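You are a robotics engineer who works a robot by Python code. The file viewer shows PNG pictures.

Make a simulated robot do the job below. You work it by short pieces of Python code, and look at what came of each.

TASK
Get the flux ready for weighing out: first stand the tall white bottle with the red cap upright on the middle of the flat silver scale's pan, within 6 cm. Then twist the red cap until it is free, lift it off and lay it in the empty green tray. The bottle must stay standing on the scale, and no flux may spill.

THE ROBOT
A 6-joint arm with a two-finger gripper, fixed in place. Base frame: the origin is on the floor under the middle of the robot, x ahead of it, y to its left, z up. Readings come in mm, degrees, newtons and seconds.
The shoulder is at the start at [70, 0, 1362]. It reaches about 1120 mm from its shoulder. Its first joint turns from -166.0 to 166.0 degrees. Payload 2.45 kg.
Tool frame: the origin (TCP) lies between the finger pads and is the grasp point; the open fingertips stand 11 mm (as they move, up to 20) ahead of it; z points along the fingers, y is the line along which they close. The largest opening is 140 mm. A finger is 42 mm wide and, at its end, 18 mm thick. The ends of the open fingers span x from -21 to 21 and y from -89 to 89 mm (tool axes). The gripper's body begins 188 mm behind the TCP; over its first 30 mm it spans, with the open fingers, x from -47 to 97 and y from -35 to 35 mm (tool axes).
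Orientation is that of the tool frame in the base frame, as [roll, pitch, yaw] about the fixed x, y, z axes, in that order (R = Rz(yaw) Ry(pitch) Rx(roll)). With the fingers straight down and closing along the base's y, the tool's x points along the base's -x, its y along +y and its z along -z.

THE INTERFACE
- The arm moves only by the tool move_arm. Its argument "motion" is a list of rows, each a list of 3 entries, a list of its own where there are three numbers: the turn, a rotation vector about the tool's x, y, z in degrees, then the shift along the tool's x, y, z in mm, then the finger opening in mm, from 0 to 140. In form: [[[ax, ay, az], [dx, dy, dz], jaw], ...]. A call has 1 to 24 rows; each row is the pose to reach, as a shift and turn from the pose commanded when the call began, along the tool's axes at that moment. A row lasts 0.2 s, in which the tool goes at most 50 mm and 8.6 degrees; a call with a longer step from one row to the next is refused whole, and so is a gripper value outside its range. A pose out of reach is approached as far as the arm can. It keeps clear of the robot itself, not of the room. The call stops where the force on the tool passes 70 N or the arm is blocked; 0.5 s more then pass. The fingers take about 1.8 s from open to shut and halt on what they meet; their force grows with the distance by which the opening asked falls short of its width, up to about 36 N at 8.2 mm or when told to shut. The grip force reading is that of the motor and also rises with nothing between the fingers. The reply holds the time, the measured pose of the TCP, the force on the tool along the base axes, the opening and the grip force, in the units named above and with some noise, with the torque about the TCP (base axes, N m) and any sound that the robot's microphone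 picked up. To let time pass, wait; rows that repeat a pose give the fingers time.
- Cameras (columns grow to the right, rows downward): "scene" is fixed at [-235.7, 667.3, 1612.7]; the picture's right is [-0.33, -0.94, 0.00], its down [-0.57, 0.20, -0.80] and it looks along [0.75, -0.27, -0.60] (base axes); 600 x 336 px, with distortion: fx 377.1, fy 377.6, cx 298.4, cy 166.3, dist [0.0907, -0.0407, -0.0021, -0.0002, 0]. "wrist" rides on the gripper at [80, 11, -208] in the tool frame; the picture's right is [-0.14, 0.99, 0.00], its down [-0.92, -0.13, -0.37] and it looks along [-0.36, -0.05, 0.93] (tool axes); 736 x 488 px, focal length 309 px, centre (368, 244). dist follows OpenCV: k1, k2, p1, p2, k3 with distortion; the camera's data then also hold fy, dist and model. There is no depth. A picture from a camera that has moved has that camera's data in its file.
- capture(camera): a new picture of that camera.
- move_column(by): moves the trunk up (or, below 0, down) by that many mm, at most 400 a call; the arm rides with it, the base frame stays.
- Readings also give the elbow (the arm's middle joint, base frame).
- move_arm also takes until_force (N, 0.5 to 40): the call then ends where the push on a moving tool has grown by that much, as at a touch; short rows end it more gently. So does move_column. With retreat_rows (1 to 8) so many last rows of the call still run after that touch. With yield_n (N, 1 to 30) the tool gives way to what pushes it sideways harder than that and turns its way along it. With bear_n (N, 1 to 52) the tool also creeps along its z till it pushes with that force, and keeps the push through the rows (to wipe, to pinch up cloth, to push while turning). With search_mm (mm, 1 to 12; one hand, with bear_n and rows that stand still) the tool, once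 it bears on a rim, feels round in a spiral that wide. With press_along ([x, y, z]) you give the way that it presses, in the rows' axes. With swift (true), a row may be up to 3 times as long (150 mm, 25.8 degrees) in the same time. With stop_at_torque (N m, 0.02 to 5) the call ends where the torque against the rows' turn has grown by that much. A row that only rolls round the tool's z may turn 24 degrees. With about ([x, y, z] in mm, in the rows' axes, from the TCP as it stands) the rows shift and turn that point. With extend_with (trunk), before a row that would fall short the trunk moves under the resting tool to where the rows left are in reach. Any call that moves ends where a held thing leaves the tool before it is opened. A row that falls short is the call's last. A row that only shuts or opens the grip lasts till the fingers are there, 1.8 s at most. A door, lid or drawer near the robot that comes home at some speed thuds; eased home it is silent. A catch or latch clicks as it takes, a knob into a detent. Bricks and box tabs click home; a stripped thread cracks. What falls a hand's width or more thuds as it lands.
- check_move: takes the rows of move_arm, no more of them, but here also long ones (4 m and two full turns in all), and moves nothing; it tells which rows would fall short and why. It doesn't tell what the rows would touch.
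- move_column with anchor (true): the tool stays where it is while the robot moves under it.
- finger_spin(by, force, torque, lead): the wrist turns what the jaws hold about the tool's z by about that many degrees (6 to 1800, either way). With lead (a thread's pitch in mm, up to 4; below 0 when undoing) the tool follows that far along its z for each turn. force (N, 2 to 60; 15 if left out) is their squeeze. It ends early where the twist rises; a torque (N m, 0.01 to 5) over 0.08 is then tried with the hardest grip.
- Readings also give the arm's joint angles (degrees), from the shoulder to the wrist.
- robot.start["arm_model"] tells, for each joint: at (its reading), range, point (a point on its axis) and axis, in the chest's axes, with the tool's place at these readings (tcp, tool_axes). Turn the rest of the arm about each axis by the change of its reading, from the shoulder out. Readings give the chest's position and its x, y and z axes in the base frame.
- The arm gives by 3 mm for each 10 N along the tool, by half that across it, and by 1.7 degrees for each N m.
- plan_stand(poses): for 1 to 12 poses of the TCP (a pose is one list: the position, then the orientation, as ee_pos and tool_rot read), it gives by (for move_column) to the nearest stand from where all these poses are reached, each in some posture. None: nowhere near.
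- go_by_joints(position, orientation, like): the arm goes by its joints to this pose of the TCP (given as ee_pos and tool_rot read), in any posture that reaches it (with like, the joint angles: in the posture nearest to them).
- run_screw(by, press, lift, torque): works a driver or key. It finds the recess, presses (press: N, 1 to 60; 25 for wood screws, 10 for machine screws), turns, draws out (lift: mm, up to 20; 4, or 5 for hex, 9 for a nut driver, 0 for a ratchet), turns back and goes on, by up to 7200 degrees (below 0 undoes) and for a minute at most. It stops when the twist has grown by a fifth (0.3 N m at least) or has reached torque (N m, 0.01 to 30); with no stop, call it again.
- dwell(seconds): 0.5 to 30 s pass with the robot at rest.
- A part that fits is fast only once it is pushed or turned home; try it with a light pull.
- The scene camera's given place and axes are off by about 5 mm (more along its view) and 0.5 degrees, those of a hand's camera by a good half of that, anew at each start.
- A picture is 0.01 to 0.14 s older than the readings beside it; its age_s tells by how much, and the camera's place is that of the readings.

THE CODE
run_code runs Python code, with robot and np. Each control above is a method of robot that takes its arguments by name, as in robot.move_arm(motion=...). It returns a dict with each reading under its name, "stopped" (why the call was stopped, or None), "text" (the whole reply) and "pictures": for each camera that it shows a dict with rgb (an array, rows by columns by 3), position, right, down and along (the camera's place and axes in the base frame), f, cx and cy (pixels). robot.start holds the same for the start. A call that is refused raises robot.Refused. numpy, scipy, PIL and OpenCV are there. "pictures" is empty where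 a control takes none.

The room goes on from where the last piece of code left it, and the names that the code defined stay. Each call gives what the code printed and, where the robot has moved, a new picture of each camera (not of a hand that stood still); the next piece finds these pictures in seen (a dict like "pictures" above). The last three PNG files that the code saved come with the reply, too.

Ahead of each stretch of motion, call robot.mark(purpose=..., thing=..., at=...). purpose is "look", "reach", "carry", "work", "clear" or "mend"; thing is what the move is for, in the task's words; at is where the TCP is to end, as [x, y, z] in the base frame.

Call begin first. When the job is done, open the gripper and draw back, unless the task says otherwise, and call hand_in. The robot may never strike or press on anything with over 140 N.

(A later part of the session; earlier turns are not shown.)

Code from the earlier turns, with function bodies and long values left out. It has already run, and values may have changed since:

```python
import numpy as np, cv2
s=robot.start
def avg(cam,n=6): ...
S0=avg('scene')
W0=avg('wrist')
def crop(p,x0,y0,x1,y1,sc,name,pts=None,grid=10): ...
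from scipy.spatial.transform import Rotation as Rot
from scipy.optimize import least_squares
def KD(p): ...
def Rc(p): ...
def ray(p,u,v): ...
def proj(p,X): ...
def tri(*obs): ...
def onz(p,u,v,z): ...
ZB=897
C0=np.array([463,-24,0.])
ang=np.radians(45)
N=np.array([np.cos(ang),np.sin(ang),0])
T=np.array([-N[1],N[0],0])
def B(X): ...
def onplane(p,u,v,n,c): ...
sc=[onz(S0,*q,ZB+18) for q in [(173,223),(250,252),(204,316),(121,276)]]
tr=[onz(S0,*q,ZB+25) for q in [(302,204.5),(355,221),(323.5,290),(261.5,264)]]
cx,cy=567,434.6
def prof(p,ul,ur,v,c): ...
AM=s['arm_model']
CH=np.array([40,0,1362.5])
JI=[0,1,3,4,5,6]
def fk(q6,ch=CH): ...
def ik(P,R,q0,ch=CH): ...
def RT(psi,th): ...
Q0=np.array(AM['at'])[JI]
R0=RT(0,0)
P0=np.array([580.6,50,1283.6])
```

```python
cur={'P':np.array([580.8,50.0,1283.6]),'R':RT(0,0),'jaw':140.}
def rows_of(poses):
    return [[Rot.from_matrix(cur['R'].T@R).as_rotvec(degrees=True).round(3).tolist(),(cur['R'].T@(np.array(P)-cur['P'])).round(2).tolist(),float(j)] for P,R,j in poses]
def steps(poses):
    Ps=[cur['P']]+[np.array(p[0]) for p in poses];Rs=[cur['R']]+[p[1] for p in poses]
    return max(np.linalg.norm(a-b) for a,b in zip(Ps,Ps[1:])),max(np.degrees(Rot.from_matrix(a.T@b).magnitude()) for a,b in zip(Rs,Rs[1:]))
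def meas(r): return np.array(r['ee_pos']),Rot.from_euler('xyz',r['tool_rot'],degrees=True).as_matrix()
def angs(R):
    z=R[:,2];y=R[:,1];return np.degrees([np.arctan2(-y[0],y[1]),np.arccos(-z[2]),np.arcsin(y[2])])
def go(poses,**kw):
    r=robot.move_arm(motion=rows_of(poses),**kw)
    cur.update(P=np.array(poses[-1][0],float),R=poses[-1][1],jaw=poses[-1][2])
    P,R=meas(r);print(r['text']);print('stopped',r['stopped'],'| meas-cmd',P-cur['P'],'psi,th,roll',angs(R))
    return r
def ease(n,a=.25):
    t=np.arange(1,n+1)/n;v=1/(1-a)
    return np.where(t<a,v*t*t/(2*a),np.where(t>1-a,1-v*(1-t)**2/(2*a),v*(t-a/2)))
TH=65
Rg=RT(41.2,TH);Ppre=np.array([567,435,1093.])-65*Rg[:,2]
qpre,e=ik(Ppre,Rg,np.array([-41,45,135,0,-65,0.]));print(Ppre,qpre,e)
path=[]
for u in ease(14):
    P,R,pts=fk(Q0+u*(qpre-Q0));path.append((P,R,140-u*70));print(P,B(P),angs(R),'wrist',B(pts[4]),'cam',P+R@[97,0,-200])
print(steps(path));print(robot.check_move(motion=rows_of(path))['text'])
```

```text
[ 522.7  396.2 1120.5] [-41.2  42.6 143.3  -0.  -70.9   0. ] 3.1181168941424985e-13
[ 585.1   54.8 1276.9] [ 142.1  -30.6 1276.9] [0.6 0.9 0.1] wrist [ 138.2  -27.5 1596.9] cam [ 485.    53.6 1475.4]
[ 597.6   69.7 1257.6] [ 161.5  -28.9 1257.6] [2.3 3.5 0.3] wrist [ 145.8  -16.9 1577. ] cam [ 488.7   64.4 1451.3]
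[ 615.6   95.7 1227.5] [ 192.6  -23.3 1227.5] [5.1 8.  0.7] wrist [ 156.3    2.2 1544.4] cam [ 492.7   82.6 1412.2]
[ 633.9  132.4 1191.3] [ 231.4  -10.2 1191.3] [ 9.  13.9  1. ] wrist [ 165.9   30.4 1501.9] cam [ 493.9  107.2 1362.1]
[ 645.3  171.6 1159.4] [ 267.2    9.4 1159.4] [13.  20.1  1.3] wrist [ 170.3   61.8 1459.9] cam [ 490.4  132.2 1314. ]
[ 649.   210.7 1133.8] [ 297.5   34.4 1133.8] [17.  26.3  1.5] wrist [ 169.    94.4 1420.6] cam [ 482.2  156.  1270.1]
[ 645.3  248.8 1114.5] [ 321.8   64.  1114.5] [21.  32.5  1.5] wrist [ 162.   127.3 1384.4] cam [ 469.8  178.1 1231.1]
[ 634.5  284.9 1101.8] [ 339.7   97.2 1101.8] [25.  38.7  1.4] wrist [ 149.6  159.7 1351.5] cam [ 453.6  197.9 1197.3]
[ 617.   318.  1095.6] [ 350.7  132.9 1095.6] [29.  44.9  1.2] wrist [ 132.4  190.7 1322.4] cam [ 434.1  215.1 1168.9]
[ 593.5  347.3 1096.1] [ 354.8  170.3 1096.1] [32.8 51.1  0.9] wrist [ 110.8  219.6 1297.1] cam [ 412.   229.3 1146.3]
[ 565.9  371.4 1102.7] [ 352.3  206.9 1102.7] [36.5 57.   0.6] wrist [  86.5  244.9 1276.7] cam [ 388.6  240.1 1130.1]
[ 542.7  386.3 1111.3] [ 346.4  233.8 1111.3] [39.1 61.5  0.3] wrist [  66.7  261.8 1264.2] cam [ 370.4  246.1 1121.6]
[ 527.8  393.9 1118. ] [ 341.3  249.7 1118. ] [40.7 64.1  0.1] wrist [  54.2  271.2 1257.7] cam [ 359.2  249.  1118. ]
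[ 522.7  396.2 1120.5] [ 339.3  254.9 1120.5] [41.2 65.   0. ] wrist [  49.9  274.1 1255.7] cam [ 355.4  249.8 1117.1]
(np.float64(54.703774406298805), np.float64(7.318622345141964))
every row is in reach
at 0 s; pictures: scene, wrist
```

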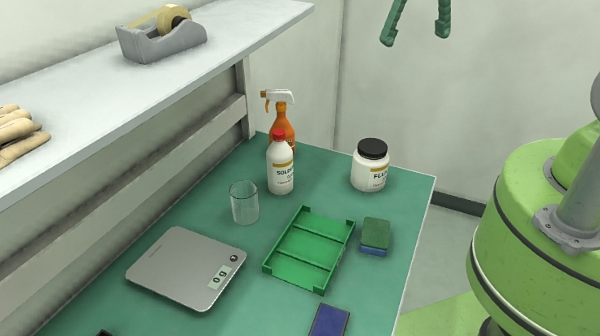

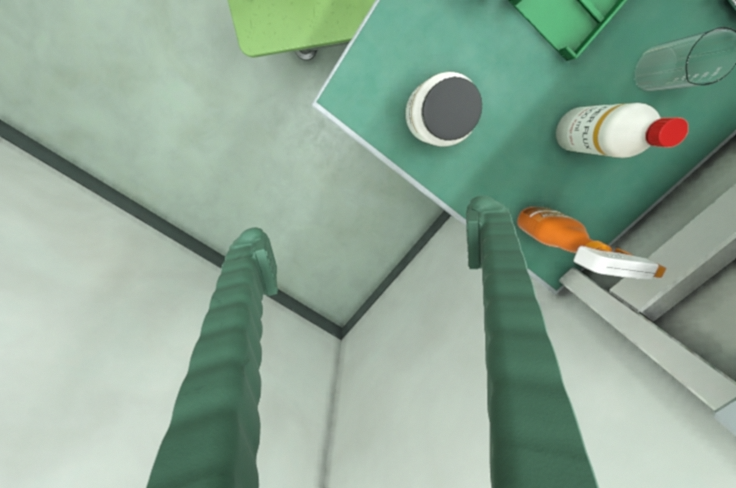

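```python
path=[];q=Q0.copy()
for u in ease(14):
    P=cur['P']+(Ppre-cur['P'])*u
    az=np.degrees(np.arctan2(P[1],P[0]-70))
    R=RT(az,TH*u)@Rot.from_euler('z',5.6*(1-u),degrees=True).as_matrix()
    path.append((P,R,140-u*70));q,e=ik(P,R,q)
    print(P,q,round(e,2))
print(steps(path));c=robot.check_move(motion=rows_of(path))['text'];print(c)
if 'every row' in c:
    robot.mark(purpose='reach',thing='tall white bottle with the red cap',at=[567,435,1093])
    r=go(path)
    W1=avg('wrist');S1=avg('scene')
    crop(W1,260,140,480,400,4,'a.png');crop(S1,220,20,560,240,4,'b.png')
```

```text
[ 580.    54.7 1281.4] [ -6.1  15.9 103.    0.   60.2   5.5] 0.0
[ 577.6   68.8 1274.7] [ -7.7  14.3 106.3   0.   55.8   5.3] 0.0
[ 573.7   92.4 1263.6] [-10.4  12.1 111.7   0.   48.2   4.9] 0.0
[ 568.3  124.2 1248.6] [-14.    9.8 118.5   0.   37.8   4.4] 0.0
[ 562.8  157.2 1233.1] [-17.7   8.4 125.    0.   26.5   3.9] 0.0
[ 557.3  190.1 1217.6] [-21.3   8.3 130.8   0.   14.6   3.3] 0.0
[ 551.7  223.1 1202. ] [-24.8   9.6 136.    0.2   1.9   2.6] 0.0
[ 546.2  256.1 1186.5] [-28.3  12.6 140.3  -0.  -11.6   2.3] 0.0
[ 540.7  289.  1171. ] [-31.5  17.4 143.4  -0.  -25.8   1.7] 0.0
[ 535.1  322.  1155.4] [-34.7  24.  145.3  -0.  -40.3   1.2] 0.0
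[ 529.8  353.8 1140.4] [-37.6  31.6 145.5  -0.  -54.1   0.7] 0.0
[ 525.8  377.4 1129.3] [-39.6  37.6 144.6  -0.  -63.7   0.3] 0.0
[ 523.5  391.5 1122.7] [-40.8  41.3 143.7  -0.  -69.1   0.1] 0.0
[ 522.7  396.2 1120.5] [-41.2  42.6 143.3  -0.  -70.9   0. ] 0.0
(np.float64(36.86611311548799), np.float64(7.484175340529853))
every row is in reach
time: 3.3
ee_pos: [522.5, 396.7, 1118.8]
tool_rot: [-179.6, 65.1, -138.6]
ft_force: [0.5, 0.2, -1.4]
ft_torque: [-0.02, 0.0, -0.02]
opening: 71.2
grip_force: 0.0
joint angles: [-41.3, 42.8, 0.0, 143.0, 0.3, -70.8, -0.1]
elbow: [301.1, 206.9, 1638.0]
joints allow a turn about the tool's z of: [170.0, -170.0]
trunk travel left (down, up): [-172.0, 58.0]
chest position: [39.8, 1.0, 1362.6]
chest axes: [[1.0, 0.0, 0.0], [0.0, 1.0, -0.0001], [0.0, 0.0001, 1.0]]
stopped None | meas-cmd [-0.2  0.5 -1.7] psi,th,roll [41.  65.1 -0.2]
at 3 s; pictures: scene, wrist, a.png, b.png
```

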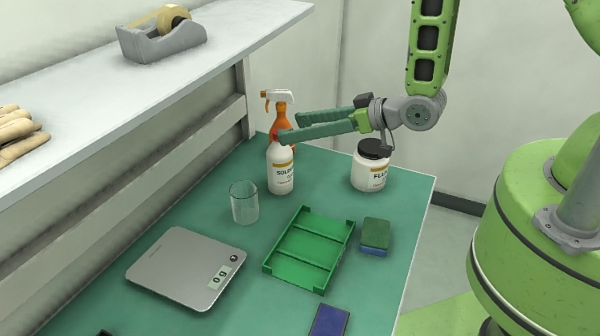

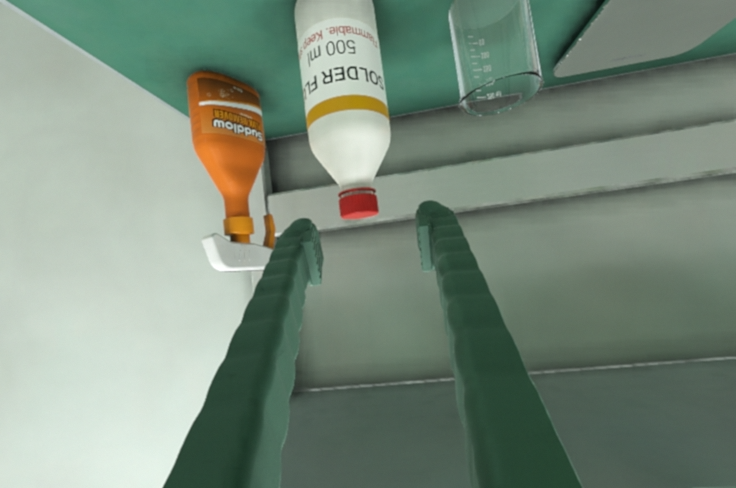

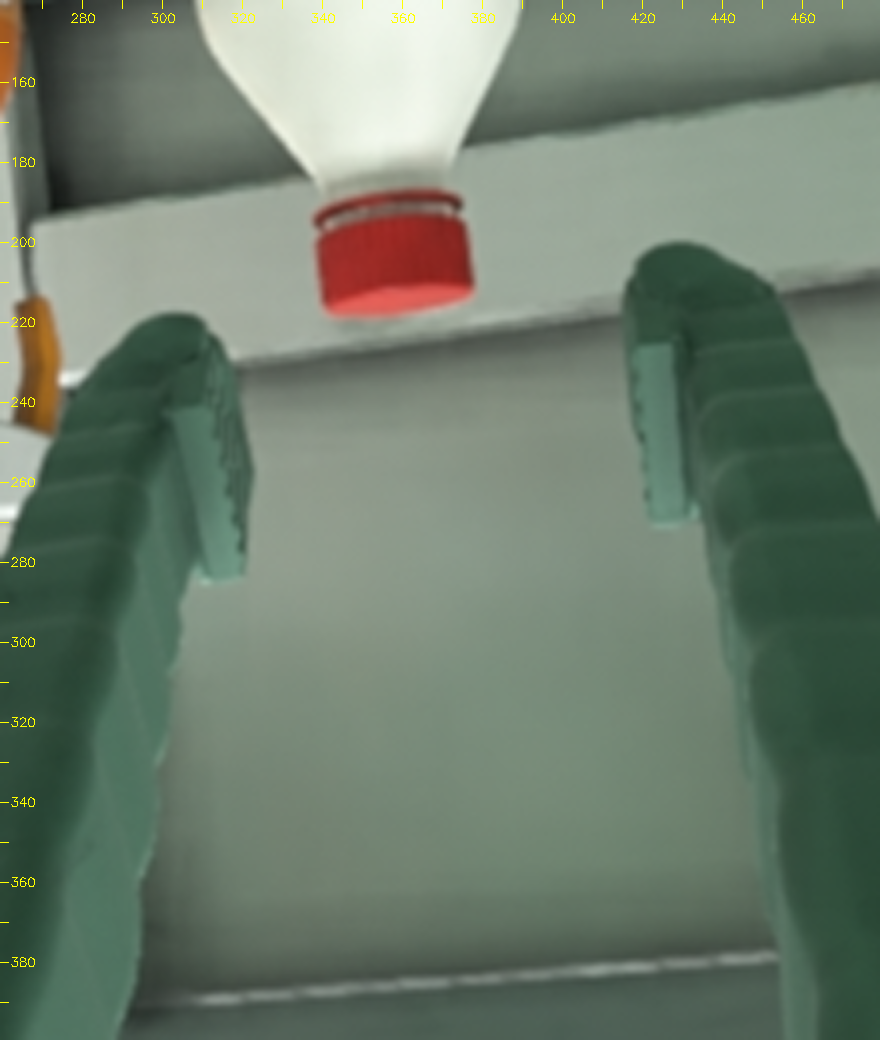

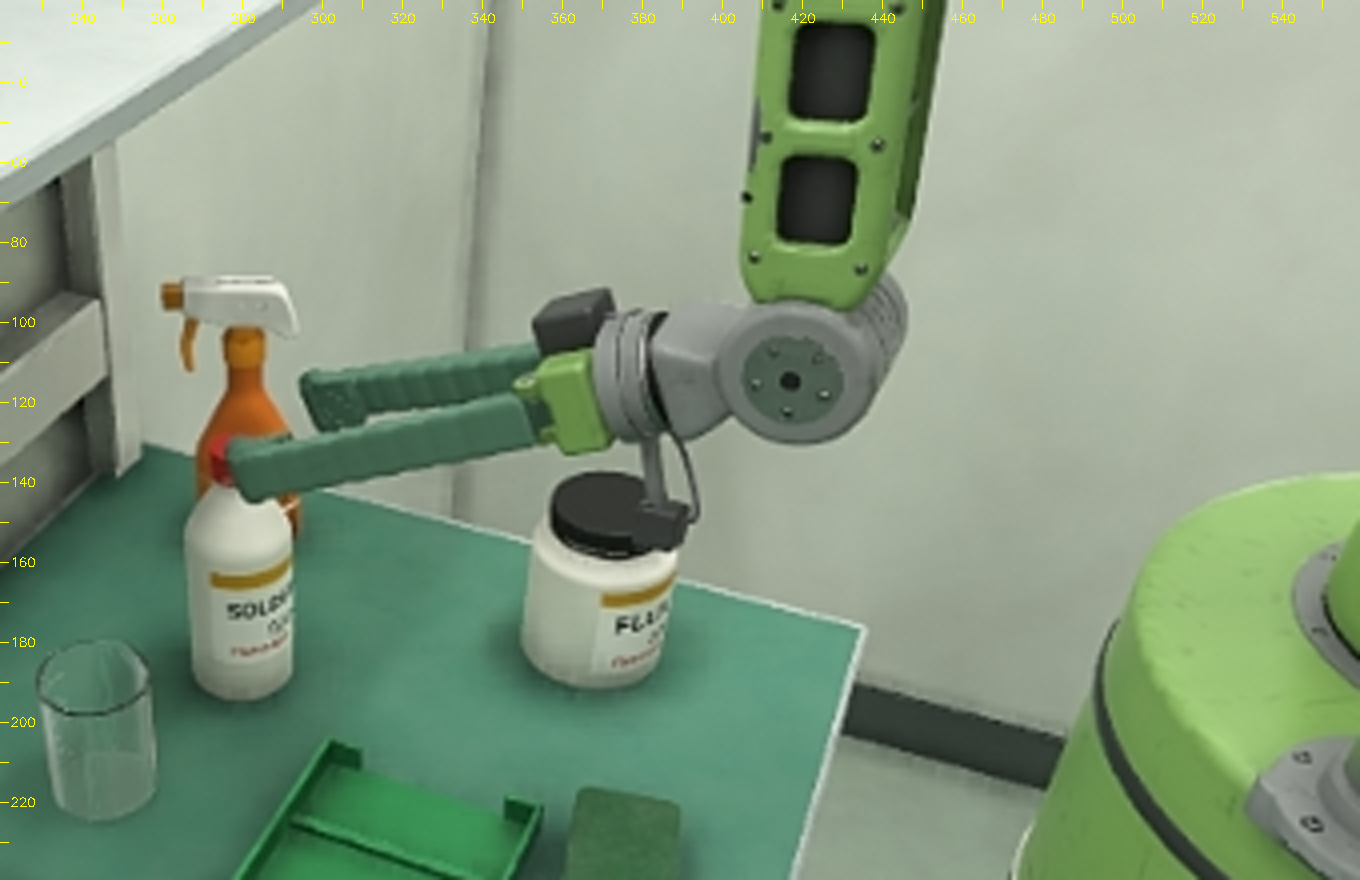

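```python
X,e=tri((W0,672.8,131.5),(W1,359,214.5));print('W0W1',X,e)
print('S W1',tri((S0,278.3,131.3),(W1,359,214.5)))
print('all',tri((S0,278.3,131.3),(W1,359,214.5),(W0,672.8,131.5)))
def onvert(p,u,v,c):
    o,d=ray(p,u,v);h=np.array(c[:2])-o[:2];h/=np.linalg.norm(h);return o+d*((np.array(c[:2])-o[:2])@h)/(d[:2]@h)
for a,b in [((340.3,216.5),(377.6,211.8)),((338.5,199.5),(375.5,194.5)),((338,194.5),(375,189.5)),((339,185),(372,181)),((308,140),(391,130))]:
    A_,B_=onvert(W1,*a,X),onvert(W1,*b,X);print((A_+B_)/2,np.linalg.norm(A_-B_))
Pm,Rm=meas(r)
print('cam in tool',Rm.T@(W1['position']-Pm))
def tool_on(p,u,v,ax,val,Pm,Rm):
    o,d=ray(p,u,v);o=Rm.T@(o-Pm);d=Rm.T@d;return o+d*(val-o[ax])/d[ax]
for uv in [(311,240.7),(320.5,283),(418,225.3),(421.5,270)]:
    print(uv,[tool_on(W1,*uv,2,z,Pm,Rm) for z in (-20,-15,-10)])
for uv in [(323,257),(415.3,212),(313,224)]:
    print(uv,[tool_on(W1,*uv,2,z,Pm,Rm) for z in (10,15,20)])
print('beaker top',tri((W0,713,56),(W1,500,94)))
print('scale corner',tri((S0,175,226),(W1,554,73)))
crop(W1,330,175,390,225,16,'a.png',grid=5)
crop(W1,430,0,736,130,4,'b.png')
```

```text
W0W1 [ 564.1  424.9 1092.1] [1.6, 1.6]
S W1 (array([ 578.7,  434.7, 1087.8]), [0.6, 0.6])
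all (array([ 569.3,  432.3, 1089.6]), [5.5, 4.1, 5.5])
[ 564.9  423.9 1090.8] 33.368774508303936
[ 564.8  424.  1075.3] 33.25615374554289
[ 564.8  424.  1070.8] 33.290443343860396
[ 564.7  424.1 1062.6] 29.693263742836148
[ 564.8  424.  1018.3] 75.41689379558582
cam in tool [  78.5   11.1 -207.7]
(311, 240.7) [array([ 12.5, -35.5, -20. ]), array([ 10.8, -36.7, -15. ]), array([  9. , -37.9, -10. ])]
(320.5, 283) [array([-18.9, -35.3, -20. ]), array([-21.5, -36.6, -15. ]), array([-24.1, -37.8, -10. ])]
(418, 225.3) [array([ 13.5,  34.3, -20. ]), array([ 11.8,  35. , -15. ]), array([ 10.1,  35.6, -10. ])]
(421.5, 270) [array([-18.5,  34.2, -20. ]), array([-21. ,  34.8, -15. ]), array([-23.6,  35.5, -10. ])]
(323, 257) [array([-12.5, -36.5,  10. ]), array([-14.6, -37.6,  15. ]), array([-16.6, -38.7,  20. ])]
(415.3, 212) [array([13.6, 36.9, 10. ]), array([12.1, 37.5, 15. ]), array([10.6, 38.1, 20. ])]
(313, 224) [array([ 14.8, -38.8,  10. ]), array([ 13.3, -39.9,  15. ]), array([ 11.8, -41. ,  20. ])]
beaker top (array([484.8, 551.3, 990.6]), [2.1, 2.1])
scale corner (array([499.5, 734.6, 910.7]), [4.3, 4.3])
at 3 s; pictures: a.png, b.png
```

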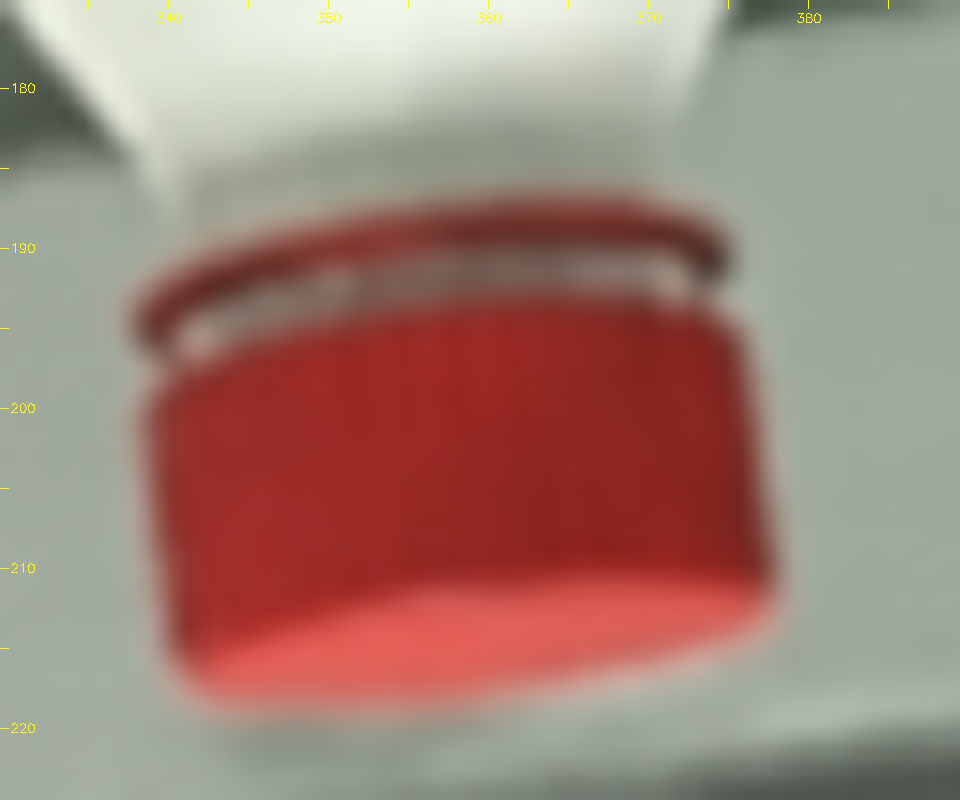

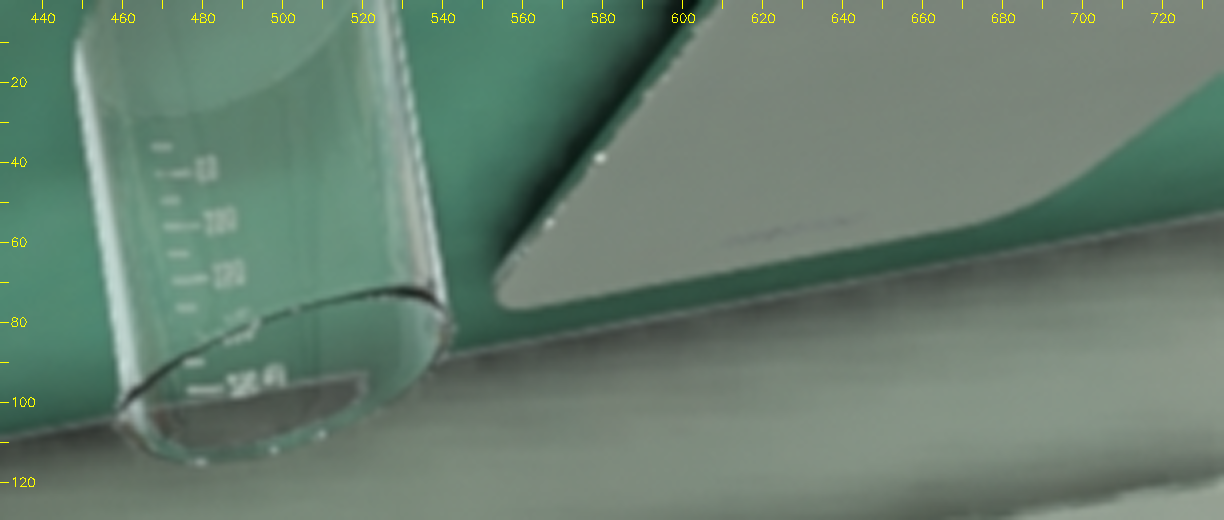

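```python
def corr(p,x):
    q=dict(p);R=Rc(p);q['position']=np.array(p['position'])+R.T@x[:3]
    R2=Rot.from_rotvec(np.radians(x[3:6])).as_matrix()@R;q['right'],q['down'],q['along']=R2;return q
def pose_from_cam(p):
    # the tool pose that goes with a wrist picture's data
    Rt=Rc(W0)@RT(0,0);R=Rc(p).T@Rt;return np.array(p['position'])-R@(RT(0,0).T@(W0['position']-np.array([580.4,50.0,1283.7]))),R
print(pose_from_cam(W1)[0],angs(pose_from_cam(W1)[1]))
views={'S':S0,'W0':W0,'W1':W1}
obs={'cap':[('S',278.3,131.3),('W0',672.8,131.5),('W1',359.3,214.7)],
'jar':[('S',372.3,145.5),('W0',451.7,108)],
'bf':[('S',435.8,176.5),('W0',313,104)],
'bb':[('S',255.5,130.3),('W0',556,292)],
'tray':[('S',302,204.5),('W0',575.5,57.5)],
'beaker':[('S',243,189),('W0',713,56),('W1',500,94)],
'shelf':[('S',313.5,10.5),('W0',714,412)]}
keys=list(obs);X0=np.array([tri(*[(views[v],a,b) for v,a,b in obs[k]])[0] for k in keys])
P1,R1=pose_from_cam(W1)
def res(x):
    V={k:corr(p,x[:6] if k=='S' else x[6:12]) for k,p in views.items()}
    out=[x[:6]/[5,5,8,.5,.5,.5],x[6:12]/[3,3,3,.3,.3,.3]]
    w,z0,y0,hub=x[12:16];out.append([(z0+17)/4,(y0-34.5)/1.5,(hub-48)/10])
    for k,Xk in zip(keys,x[16:].reshape(-1,3)):
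        for v,a,b in obs[k]: out.append((proj(V[v],Xk)[0]-[a,b])/(0.5 if k=='cap' else 1.))
    for t,uv in [((w,-y0,z0),(311,240.7)),((-w,-y0,z0),(320.5,283)),((w,y0,z0),(418,225.3)),((-w,y0,z0),(421.5,270))]:
        out.append((proj(V['W1'],P1+R1@t)[0]-uv)/.7)
    out.append((proj(V['S'],P1+R1@[0,hub,-320])[0]-[416.8,114.7])/.7)
    for t,uv in [((w,-66.5,z0-5),(443.3,23.2)),((-w,-66.5,z0-5),(434.3,19.8)),((-w,66.5,z0-5),None),((w,66.5,z0-5),(398,30))]:
        if uv: out.append((proj(V['S'],P0+R0@t)[0]-uv)/1.2)
    return np.concatenate(out)
sol=least_squares(res,np.r_[np.zeros(12),16,-17,35,48,X0.ravel()])
x=sol.x;print(np.round(x[:16],2).tolist(),'cost',sol.cost);
cov=np.linalg.inv(sol.jac.T@sol.jac)
for k,Xk,sd in zip(keys,x[16:].reshape(-1,3),np.sqrt(np.diag(cov))[16:].reshape(-1,3)):print(k,Xk,B(Xk),sd)
xs,xw=x[:6].copy(),x[6:12].copy();CAP=x[16:19].copy()
Sc=corr(S0,xs);W1c=corr(W1,xw)
for a,b in [((340.3,216.5),(377.6,211.8)),((338.5,199.5),(375.5,195)),((338,194.5),(375,190))]:
    A_,B_=onvert(W1c,*a,CAP),onvert(W1c,*b,CAP);print((A_+B_)/2,np.linalg.norm(A_-B_))
print('logo',tri((Sc,154.7,250.5),(W1c,628,56.5)))
for z in (905,915,925):
    sc=[onz(Sc,*q,z) for q in [(173,223),(250,252),(204,316),(121,276)]];print(z,np.mean(sc,0),[B(a) for a in sc],'W1 back edge',B(onz(W1c,565,76.5,z)),B(onz(W1c,670,56.5,z)),'side',B(onz(W1c,580,39,z)),B(onz(W1c,720,28,z)))
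```

```text
[ 522.9  397.5 1119.4] [41.1 65.  -0.3]
[3.56, 2.98, -0.51, -0.0, -0.44, -0.4, 1.46, -1.34, 3.13, -0.01, 0.23, -0.25, 15.56, -21.21, 34.09, 42.63] cost 7.507866786744387
cap [ 565.4  425.5 1090. ] [ 390.2  245.4 1090. ] [1.3 1.3 1. ]
jar [ 500.3  177.4 1028.1] [ 168.8  116.  1028.1] [1.6 1.7 3.5]
bf [458.3 -29.8 894.3] [ -7.4  -0.8 894.3] [2.3 2.4 5.1]
bb [899.8 415.4 900.8] [619.6   1.8 900.8] [5.  3.3 5.3]
tray [454.5 402.  921.1] [295.2 307.2 921.1] [1.9 2.6 3.2]
beaker [486.1 548.7 991.1] [421.3 388.6 991.1] [1.4 2.9 1.6]
shelf [ 720.5  272.3 1332. ] [ 391.6   27.4 1332. ] [2.5 2.1 2.1]
[ 565.5  425.2 1089.5] 33.165369424669116
[ 565.4  425.4 1074.3] 32.99595837341567
[ 565.4  425.4 1069.8] 33.0303801658587
logo (array([429.6, 775.6, 916.6]), [1.4, 1.4])
905 [376.4 710.9 905. ] [array([573.4, 492.6, 905. ]), array([345.7, 492.9, 905. ]), array([345.5, 671.3, 905. ]), array([569.2, 666.8, 905. ])] W1 back edge [583.7 536.4 905. ] [582.7 671.1 905. ] side [500.9 513.8 905. ] [535.6 690.1 905. ]
915 [367.7 710.3 915. ] [array([565.2, 499.5, 915. ]), array([340.6, 499.8, 915. ]), array([340.5, 675.7, 915. ]), array([561. , 671.3, 915. ])] W1 back edge [563.5 525.3 915. ] [562.6 654.1 915. ] side [484.4 503.7 915. ] [517.5 672.3 915. ]
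925 [359.  709.6 925. ] [array([556.9, 506.5, 925. ]), array([335.6, 506.8, 925. ]), array([335.5, 680.2, 925. ]), array([552.8, 675.8, 925. ])] W1 back edge [543.4 514.2 925. ] [542.5 637.2 925. ] side [467.8 493.6 925. ] [499.5 654.5 925. ]
at 3 s; pictures: none, as the robot has not moved
```

```python
cur['P']=(Pm+P1)/2;cur['R']=Rot.from_matrix([Rm,R1]).mean().as_matrix()
def line(P,R,jaw,n,a=.25,frm=None):
    Pa,Ra,ja=frm or (cur['P'],cur['R'],cur['jaw']);rv=Rot.from_matrix(Ra.T@R).as_rotvec()
    return [(Pa+(np.array(P)-Pa)*u,Ra@Rot.from_rotvec(rv*u).as_matrix(),ja+(jaw-ja)*u) for u in ease(n,a)]
G=np.array([565.4,425.4,1090.3])
robot.mark(purpose='reach',thing='tall white bottle with the red cap',at=G.tolist())
r=go(line(G,RT(41.1,TH),50,5,.4))
W2=avg('wrist');S2=avg('scene')
crop(W2,290,170,450,310,6,'a.png');crop(S2,240,90,340,200,8,'b.png')
F0=np.array(r['ft_force'])
```

```text
time: 4.7
ee_pos: [565.6, 423.2, 1089.7]
tool_rot: [179.6, 65.1, -139.3]
ft_force: [-0.8, 0.4, 0.5]
ft_torque: [-0.02, 0.01, 0.01]
opening: 50.1
grip_force: 0.0
joint angles: [-40.0, 48.0, 0.0, 134.2, -1.1, -67.3, 0.1]
elbow: [328.0, 214.1, 1614.7]
joints allow a turn about the tool's z of: [170.0, -170.0]
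trunk travel left (down, up): [-172.0, 58.0]
chest position: [39.9, 1.0, 1362.6]
chest axes: [[1.0, 0.0, -0.0001], [0.0, 1.0, -0.0001], [0.0001, 0.0001, 1.0]]
stopped None | meas-cmd [ 0.2 -2.2 -0.6] psi,th,roll [41.1 65.1  0.2]
at 5 s; pictures: scene, wrist, a.png, b.png
```

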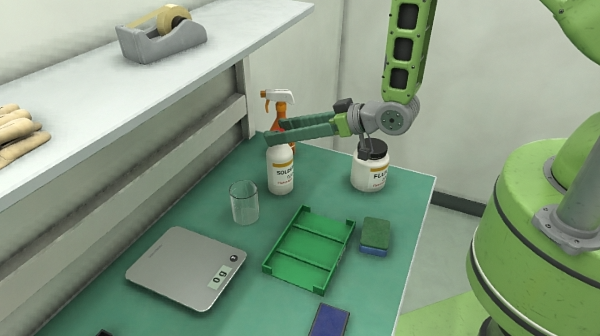

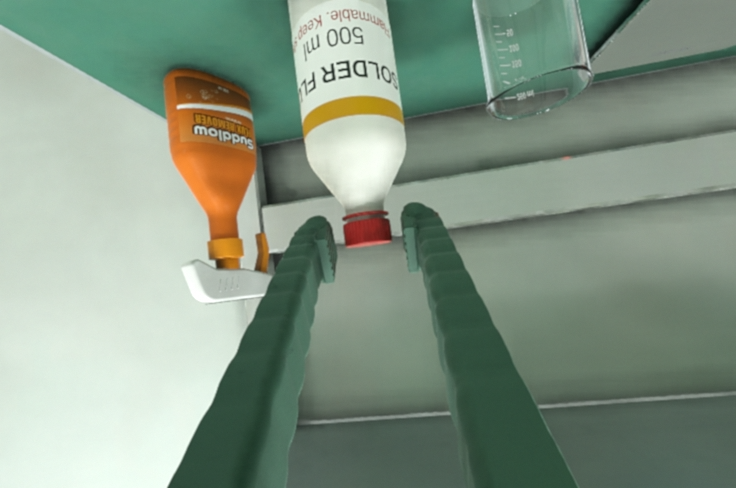

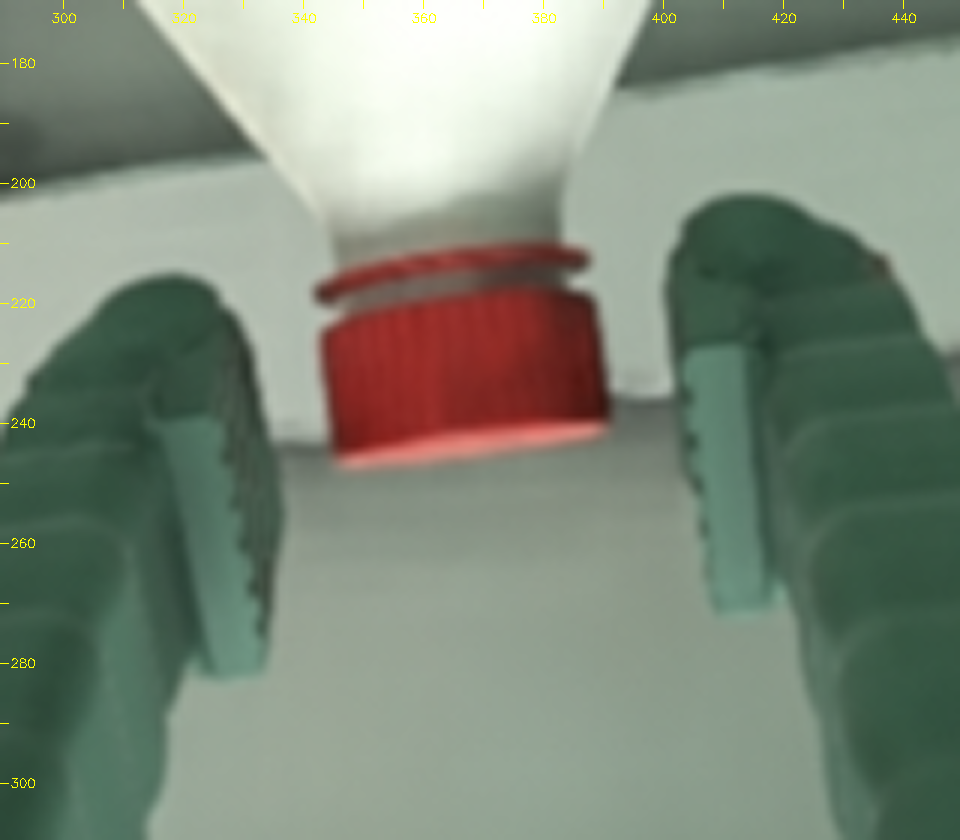

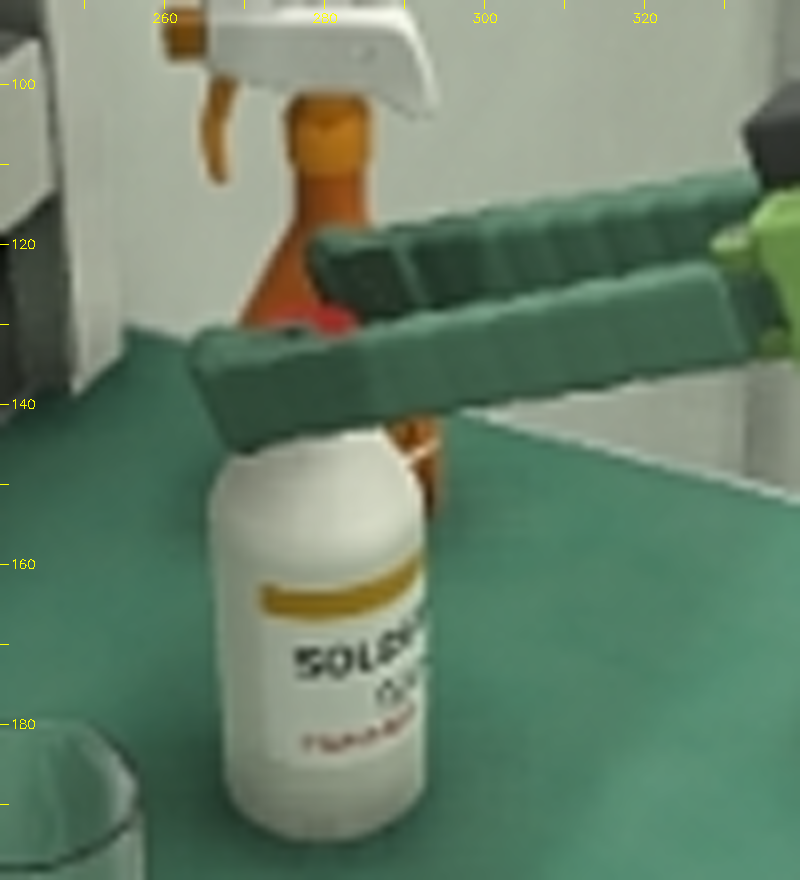

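```python
def cap_in_tool(W,a,b,dia=33.1):
    Wc=corr(W,xw);P,R=pose_from_cam(W);o,d1=ray(Wc,*a);_,d2=ray(Wc,*b);d=(d1+d2)/np.linalg.norm(d1+d2)
    X=o+d*dia/np.linalg.norm(d1-d2);return X,R.T@(X-P)
print(cap_in_tool(W2,(345,246.5),(391,240.3)))
r=go([(cur['P'],cur['R'],0)])
W3=avg('wrist');crop(W3,290,170,450,310,6,'a.png')
```

```text
(array([ 564.6,  424.2, 1090. ]), array([-0.3,  0.3,  0.8]))
time: 5.8
ee_pos: [565.5, 424.3, 1090.5]
tool_rot: [179.5, 65.2, -139.4]
ft_force: [-0.3, 1.2, 1.4]
mean force: [-0.1, 0.37, 0.36]
ft_torque: [-0.02, -0.01, -0.04]
opening: 32.8
grip_force: 35.6
joint angles: [-40.0, 47.9, 0.0, 134.3, -1.2, -67.3, 0.2]
elbow: [328.0, 214.1, 1614.7]
joints allow a turn about the tool's z of: [170.0, -170.0]
trunk travel left (down, up): [-172.0, 58.0]
chest position: [39.8, 0.9, 1362.6]
chest axes: [[1.0, 0.0, 0.0], [0.0, 1.0, 0.0], [0.0, 0.0, 1.0]]
stopped None | meas-cmd [ 0.1 -1.1  0.2] psi,th,roll [41.1 65.2  0.2]
at 6 s; pictures: scene, wrist, a.png
```

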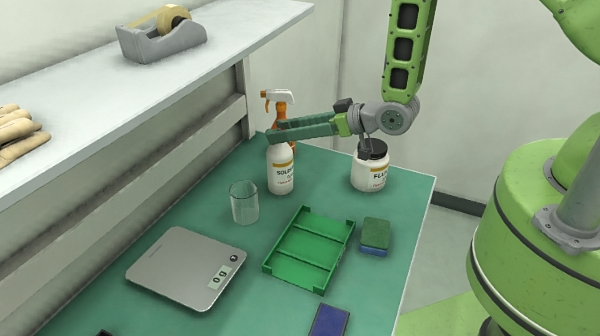

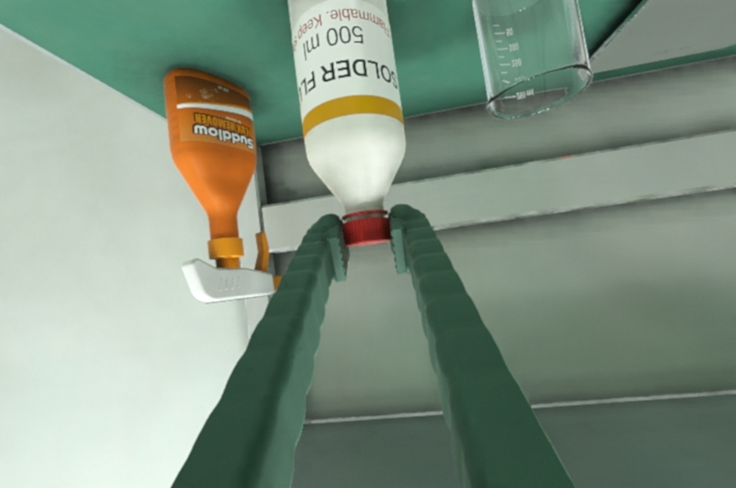

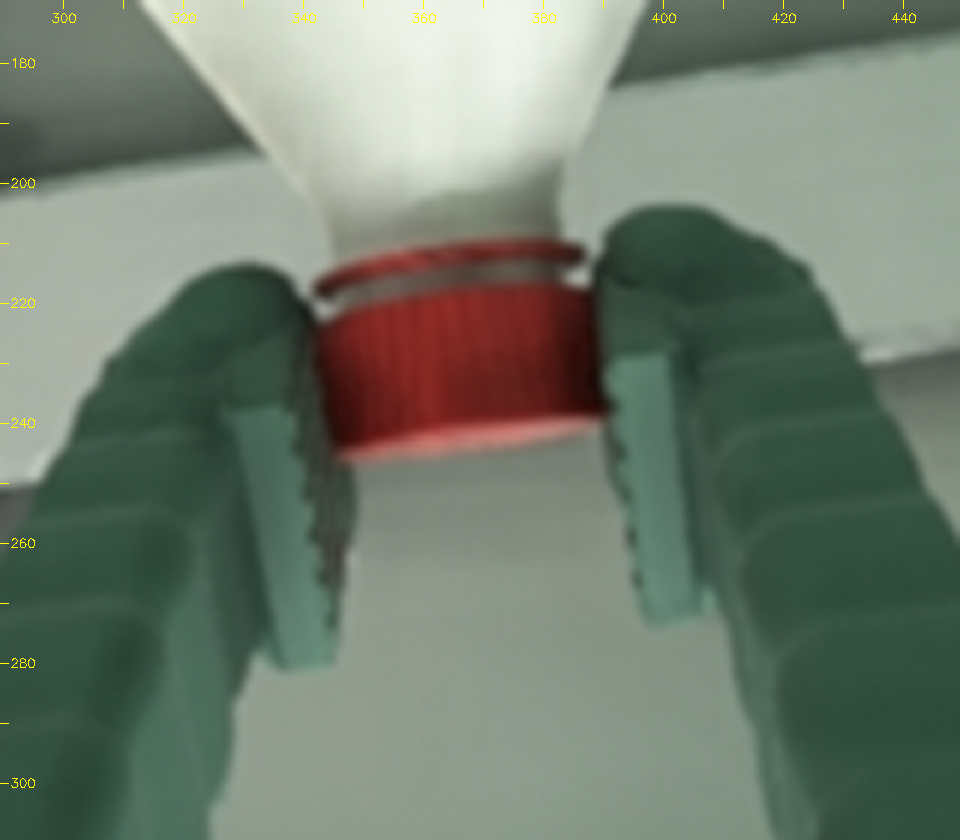

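```python
from scipy.interpolate import CubicSpline,PchipInterpolator
def UB(n,t,z): return C0+N*n+T*t+np.array([0,0,z])
def spline(wps,n,a=.25):
    # wps: [x,y,z,psi,th,jaw]
    w=np.array(wps,float);d=np.r_[0,np.cumsum(np.linalg.norm(np.diff(w[:,:5]*[1,1,1,4,4],axis=0),axis=1))]
    f=PchipInterpolator(d/d[-1],w);return [(v[:3],RT(v[3],v[4]),max(0,v[5])) for v in f(np.clip(ease(n,a),0,1))]
SC=UB(448,587,0)
wps=[[*cur['P'],41.1,TH,0],[*UB(383,249,1122),39,TH,0],[*UB(330,310,1148),26,TH,0],[*UB(305,390,1150),16,TH,0],[*UB(335,490,1150),9,TH,0],[*UB(410,567,1143),4,TH,0],[SC[0],SC[1],1122,2,TH,0]]
path=spline(wps,20);q=np.array([-40,48,134,-1,-67,0.])
for P,R,j in path:
    q,e=ik(P,R,q);print(B(P),q,round(e,1),'beaker gap',round(np.linalg.norm(P[:2]-[486,549])-77))
print(steps(path));c=robot.check_move(motion=rows_of(path))['text'];print(c)
if 'every row' in c:
    robot.mark(purpose='carry',thing='tall white bottle with the red cap',at=[SC[0],SC[1],1108])
    r=go(path)
    W4=avg('wrist');S4=avg('scene')
    crop(W4,290,170,450,310,6,'a.png');crop(S4,100,110,300,336,4,'b.png')
```

```text
[ 389.7  245.3 1094. ] [-40.4  47.5 134.2  -0.5 -66.7  -0. ] 0.0 beaker gap 70
[ 387.8  245.8 1105. ] [-40.9  45.6 135.1   0.4 -65.7   0. ] 0.0 beaker gap 70
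[ 384.   248.1 1119.7] [-42.1  43.2 136.4   2.8 -64.6  -0. ] 0.0 beaker gap 69
[ 376.7  255.7 1129.9] [-45.1  41.3 137.9   8.  -64.2  -0.1] 0.0 beaker gap 64
[ 360.8  273.3 1139.7] [-51.4  39.4 139.9  18.3 -64.3  -0.2] 0.0 beaker gap 54
[ 340.2  297.3 1146.4] [-59.8  38.1 141.   31.6 -64.3  -0.5] 0.0 beaker gap 45
[ 323.3  320.2 1148.5] [-67.2  37.9 140.5  43.5 -63.8  -1.3] 0.0 beaker gap 43
[ 311.8  348.8 1149.5] [-74.4  38.1 138.   55.5 -62.7  -3.6] 0.0 beaker gap 40
[ 305.7  379.1 1150. ] [-80.3  38.9 133.9  66.5 -61.9  -7.3] 0.0 beaker gap 39
[ 305.5  407.7 1150. ] [-84.4  40.1 129.1  75.1 -61.7 -11.5] 0.0 beaker gap 40
[ 310.9  440.7 1150. ] [-87.7  41.9 123.   83.  -62.1 -16.6] 0.0 beaker gap 45
[ 322.7  472.5 1150. ] [-89.8  44.2 116.   89.3 -63.  -22. ] 0.0 beaker gap 52
[ 341.6  497.  1149.9] [-90.4  46.8 108.7  93.8 -64.1 -27.1] 0.0 beaker gap 57
[ 364.1  520.4 1148.9] [-90.5  49.9 100.8  97.5 -65.3 -32.3] 0.0 beaker gap 66
[ 387.4  544.2 1146.6] [-90.6  53.6  92.3 100.9 -66.9 -37.4] 0.0 beaker gap 82
[ 407.4  564.4 1143.5] [-90.6  57.2  84.2 103.7 -68.6 -41.9] 0.0 beaker gap 99
[ 423.7  576.8 1137.5] [-90.4  60.5  77.8 105.3 -69.8 -45.1] 0.0 beaker gap 111
[ 437.1  582.8 1129.3] [-90.   63.3  72.9 106.2 -70.6 -47.2] 0.0 beaker gap 118
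[ 445.3  585.9 1123.8] [-89.7  65.   69.8 106.7 -71.  -48.5] 0.0 beaker gap 121
[ 448.  587. 1122.] [-89.6  65.7  68.8 106.9 -71.2 -48.9] 0.0 beaker gap 123
(np.float64(33.914580418086096), np.float64(4.799305847578147))
would fall short: row 11, 12, 13, 14, 15, 16, 17, 18, 19, 20 (row 11: the arm would meet the robot's body; short by 9.0 mm and 1.0 degrees; no clear posture reaches the last pose from here; it does with the tool turned by [-1.0, 15.0, 0.0] degrees about the base axes; with extend_with the robot looks for a place from which the rows are in reach)
at 6 s; pictures: scene, wrist
```

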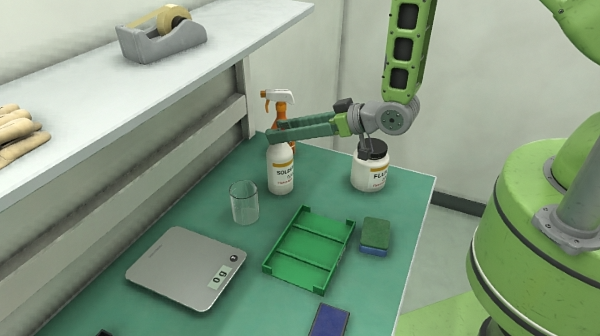

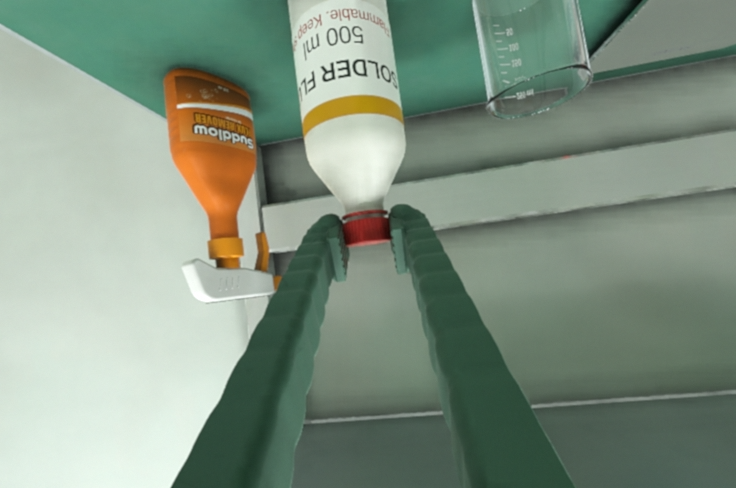

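```python
def carry(psi):
    f=lambda u:41.1+(psi-41.1)*u
    return spline([[*cur['P'],41.1,TH,0],[*UB(383,249,1122),f(.05),TH,0],[*UB(330,310,1148),f(.5),TH,0],[*UB(305,390,1150),f(.8),TH,0],[*UB(335,490,1150),f(.9),TH,0],[*UB(410,567,1143),f(.97),TH,0],[SC[0],SC[1],1122,psi,TH,0]],20)
for psi in (8,15,22,30,40):
    print(psi,robot.check_move(motion=rows_of(carry(psi)))['text'])
base=[(UB(390,250,1220),RT(45,TH),0),(UB(448,587,1220),RT(67,TH),0),(UB(448,587,1108),RT(67,TH),0)]
for rng in (np.arange(60,-16,-5),np.arange(70,146,5)):
    print(list(zip(range(4,30),rng.tolist())));print(robot.check_move(motion=rows_of(base+[(UB(448,587,1108),RT(p,TH),0) for p in rng]))['text'])
```

```text
8 would fall short: row 11, 12, 13, 14, 15, 16, 17, 18, 19, 20 (row 11: the arm would meet the robot's body; short by 7.0 mm and 0.0 degrees; no clear posture reaches the last pose from here; it does with the tool turned by [-2.0, 15.0, 0.0] degrees about the base axes; with extend_with the robot looks for a place from which the rows are in reach)
15 would fall short: row 12, 13, 14, 15, 16, 17, 18, 19, 20 (row 12: the arm would meet the robot's body; short by 30.0 mm and 1.0 degrees; no clear posture reaches the last pose from here; it does with the tool turned by [-4.0, 14.0, 0.0] degrees about the base axes; with extend_with the robot looks for a place from which the rows are in reach)
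22 would fall short: row 12, 13, 14, 15, 16, 17, 18, 19, 20 (row 12: the arm would meet the robot's body; short by 7.0 mm and 0.0 degrees; no clear posture reaches the last pose from here; it does with the tool turned by [-6.0, 14.0, 0.0] degrees about the base axes; with extend_with the robot looks for a place from which the rows are in reach)
30 every row is in reach
40 would fall short: row 7, 8 (row 7: joint 3 at its end (1 is at the shoulder); short by 5.0 mm and 0.0 degrees; another posture of the arm reaches the last pose; with extend_with the robot looks for a place from which the rows are in reach)
[(4, 60), (5, 55), (6, 50), (7, 45), (8, 40), (9, 35), (10, 30), (11, 25), (12, 20), (13, 15), (14, 10), (15, 5), (16, 0), (17, -5), (18, -10), (19, -15)]
would fall short: row 12, 13, 14, 15, 16, 17, 18, 19 (row 12: the arm would meet the robot's body; short by 0.0 mm and 6.0 degrees; no clear posture reaches the last pose from here; it does with the tool turned by [14.0, 18.0, 19.0] degrees about the base axes; with extend_with the robot looks for a place from which the rows are in reach)
[(4, 70), (5, 75), (6, 80), (7, 85), (8, 90), (9, 95), (10, 100), (11, 105), (12, 110), (13, 115), (14, 120), (15, 125), (16, 130), (17, 135), (18, 140), (19, 145)]
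every row is in reach
at 6 s; pictures: scene, wrist
```

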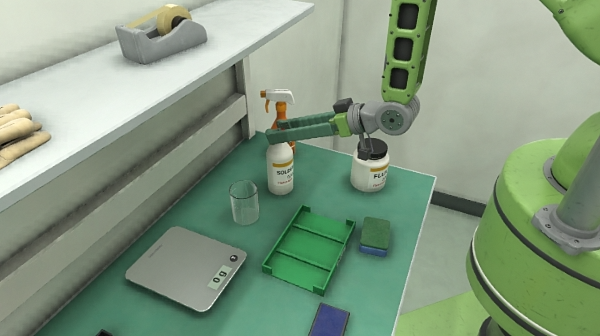

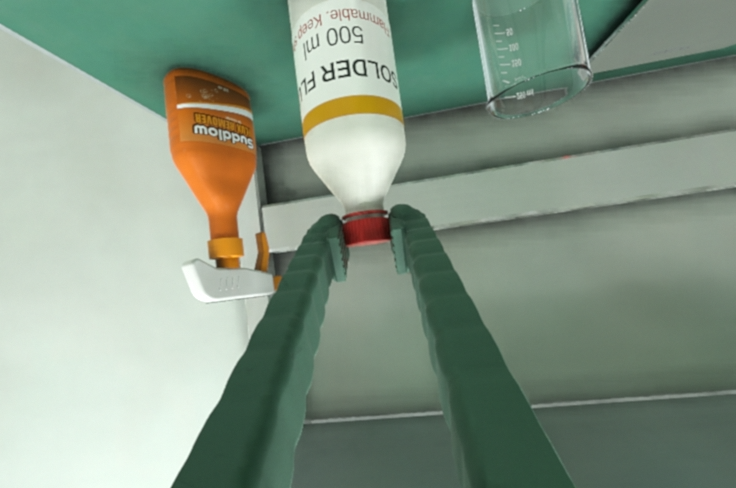

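```python
def pose6(P,R): return [*np.array(P).tolist(),*Rot.from_matrix(R).as_euler('xyz',degrees=True).tolist()]
for lo in (0,10,20,28):
    o=robot.plan_stand(poses=[pose6(UB(448,587,1108),RT(p,TH)) for p in (lo,45,70,95,118)]);print(lo,o['text'])
tr=[onz(Sc,*q,921) for q in [(302,204.5),(355,221),(323.5,290),(261.5,264)]];TR=np.mean(tr,0);print(TR,B(TR))
for th in (55,65):
  for psi in (-20,0,20,45,70,90,110,130):
    P=np.array([TR[0],TR[1],922.]);q,e=ik(P,RT(psi,th),np.array([-60,60,120,(59-psi)*1.0,-70,0]))
    print(th,psi,q,robot.plan_stand(poses=[pose6(P,RT(psi,th))])['text'])
```

```text
0 by: None
10 by: None
20 by: None
28 by: 0.0
[325.4 426.1 921. ] [221.  415.6 921. ]
55 -20 [-89.   68.9 100.  115.7 -59.2 -12.2] by: None
55 0 [-90.9  66.7 115.1  89.7 -55.    2.1] by: None
55 20 [-88.5  67.2 128.   59.9 -61.7  16.2] by: None
55 45 [-73.8  71.2 138.6  23.5 -81.9  14. ] by: 0.0
55 70 [-47.3  71.6 139.3 -18.5 -84.  -11.5] by: 0.0
55 90 [-32.7  68.3 132.3 -48.2 -67.6 -18.7] by: 0.0
55 110 [-27.5  66.5 120.7 -77.6 -56.2  -8.6] by: 0.0
55 130 [ -28.    67.7  106.3 -106.   -56.5    7.1] by: 0.0
65 -20 [-91.9  75.7  93.3 116.1 -69.5 -10.9] by: None
65 0 [-94.7  73.4 110.   93.1 -64.8   3.7] by: None
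65 20 [-93.   74.7 123.9  66.  -71.6  18.7] by: None
65 45 [-77.2  80.3 135.2  29.  -95.8  18.1] by: 0.0
65 70 [-44.5  80.9 135.9 -23.2 -98.7 -15.1] by: 0.0
65 90 [-28.   76.2 128.5 -54.8 -78.1 -22.1] by: 0.0
65 110 [-23.4  73.5 116.  -82.3 -65.9 -10.4] by: 0.0
65 130 [ -24.8   74.4  100.3 -107.5  -66.5    5.6] by: 0.0
at 6 s; pictures: scene, wrist
```

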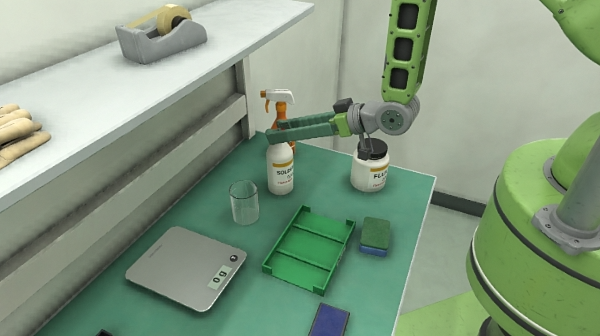

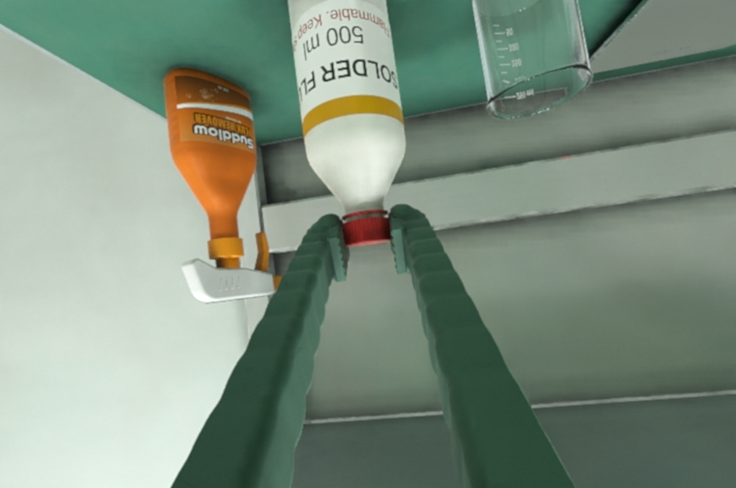

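```python
path=carry(30);print(steps(path))
robot.mark(purpose='carry',thing='tall white bottle with the red cap',at=[SC[0],SC[1],1108])
r=go(path)
W4=avg('wrist');S4=avg('scene')
crop(W4,290,170,450,310,6,'a.png');crop(S4,100,110,300,336,4,'b.png')
```

```text
(np.float64(34.78194154724469), np.float64(2.056607981885986))
time: 10.1
ee_pos: [364.5, 706.0, 1124.1]
tool_rot: [179.0, 64.5, -150.4]
ft_force: [0.7, -0.5, -2.8]
ft_torque: [-0.02, 0.0, 0.0]
opening: 32.8
grip_force: 35.9
joint angles: [-85.4, 52.0, 0.0, 101.3, 69.7, -51.9, -27.3]
elbow: [100.5, 352.3, 1588.0]
joints allow a turn about the tool's z of: [200.0, -140.0]
trunk travel left (down, up): [-172.0, 58.0]
chest position: [39.9, 1.1, 1362.5]
chest axes: [[1.0, 0.0, -0.0001], [0.0, 1.0, -0.0002], [0.0001, 0.0002, 1.0]]
stopped None | meas-cmd [-0.2 -1.9  2.1] psi,th,roll [30.5 64.5  0.4]
at 10 s; pictures: scene, wrist, a.png, b.png
```

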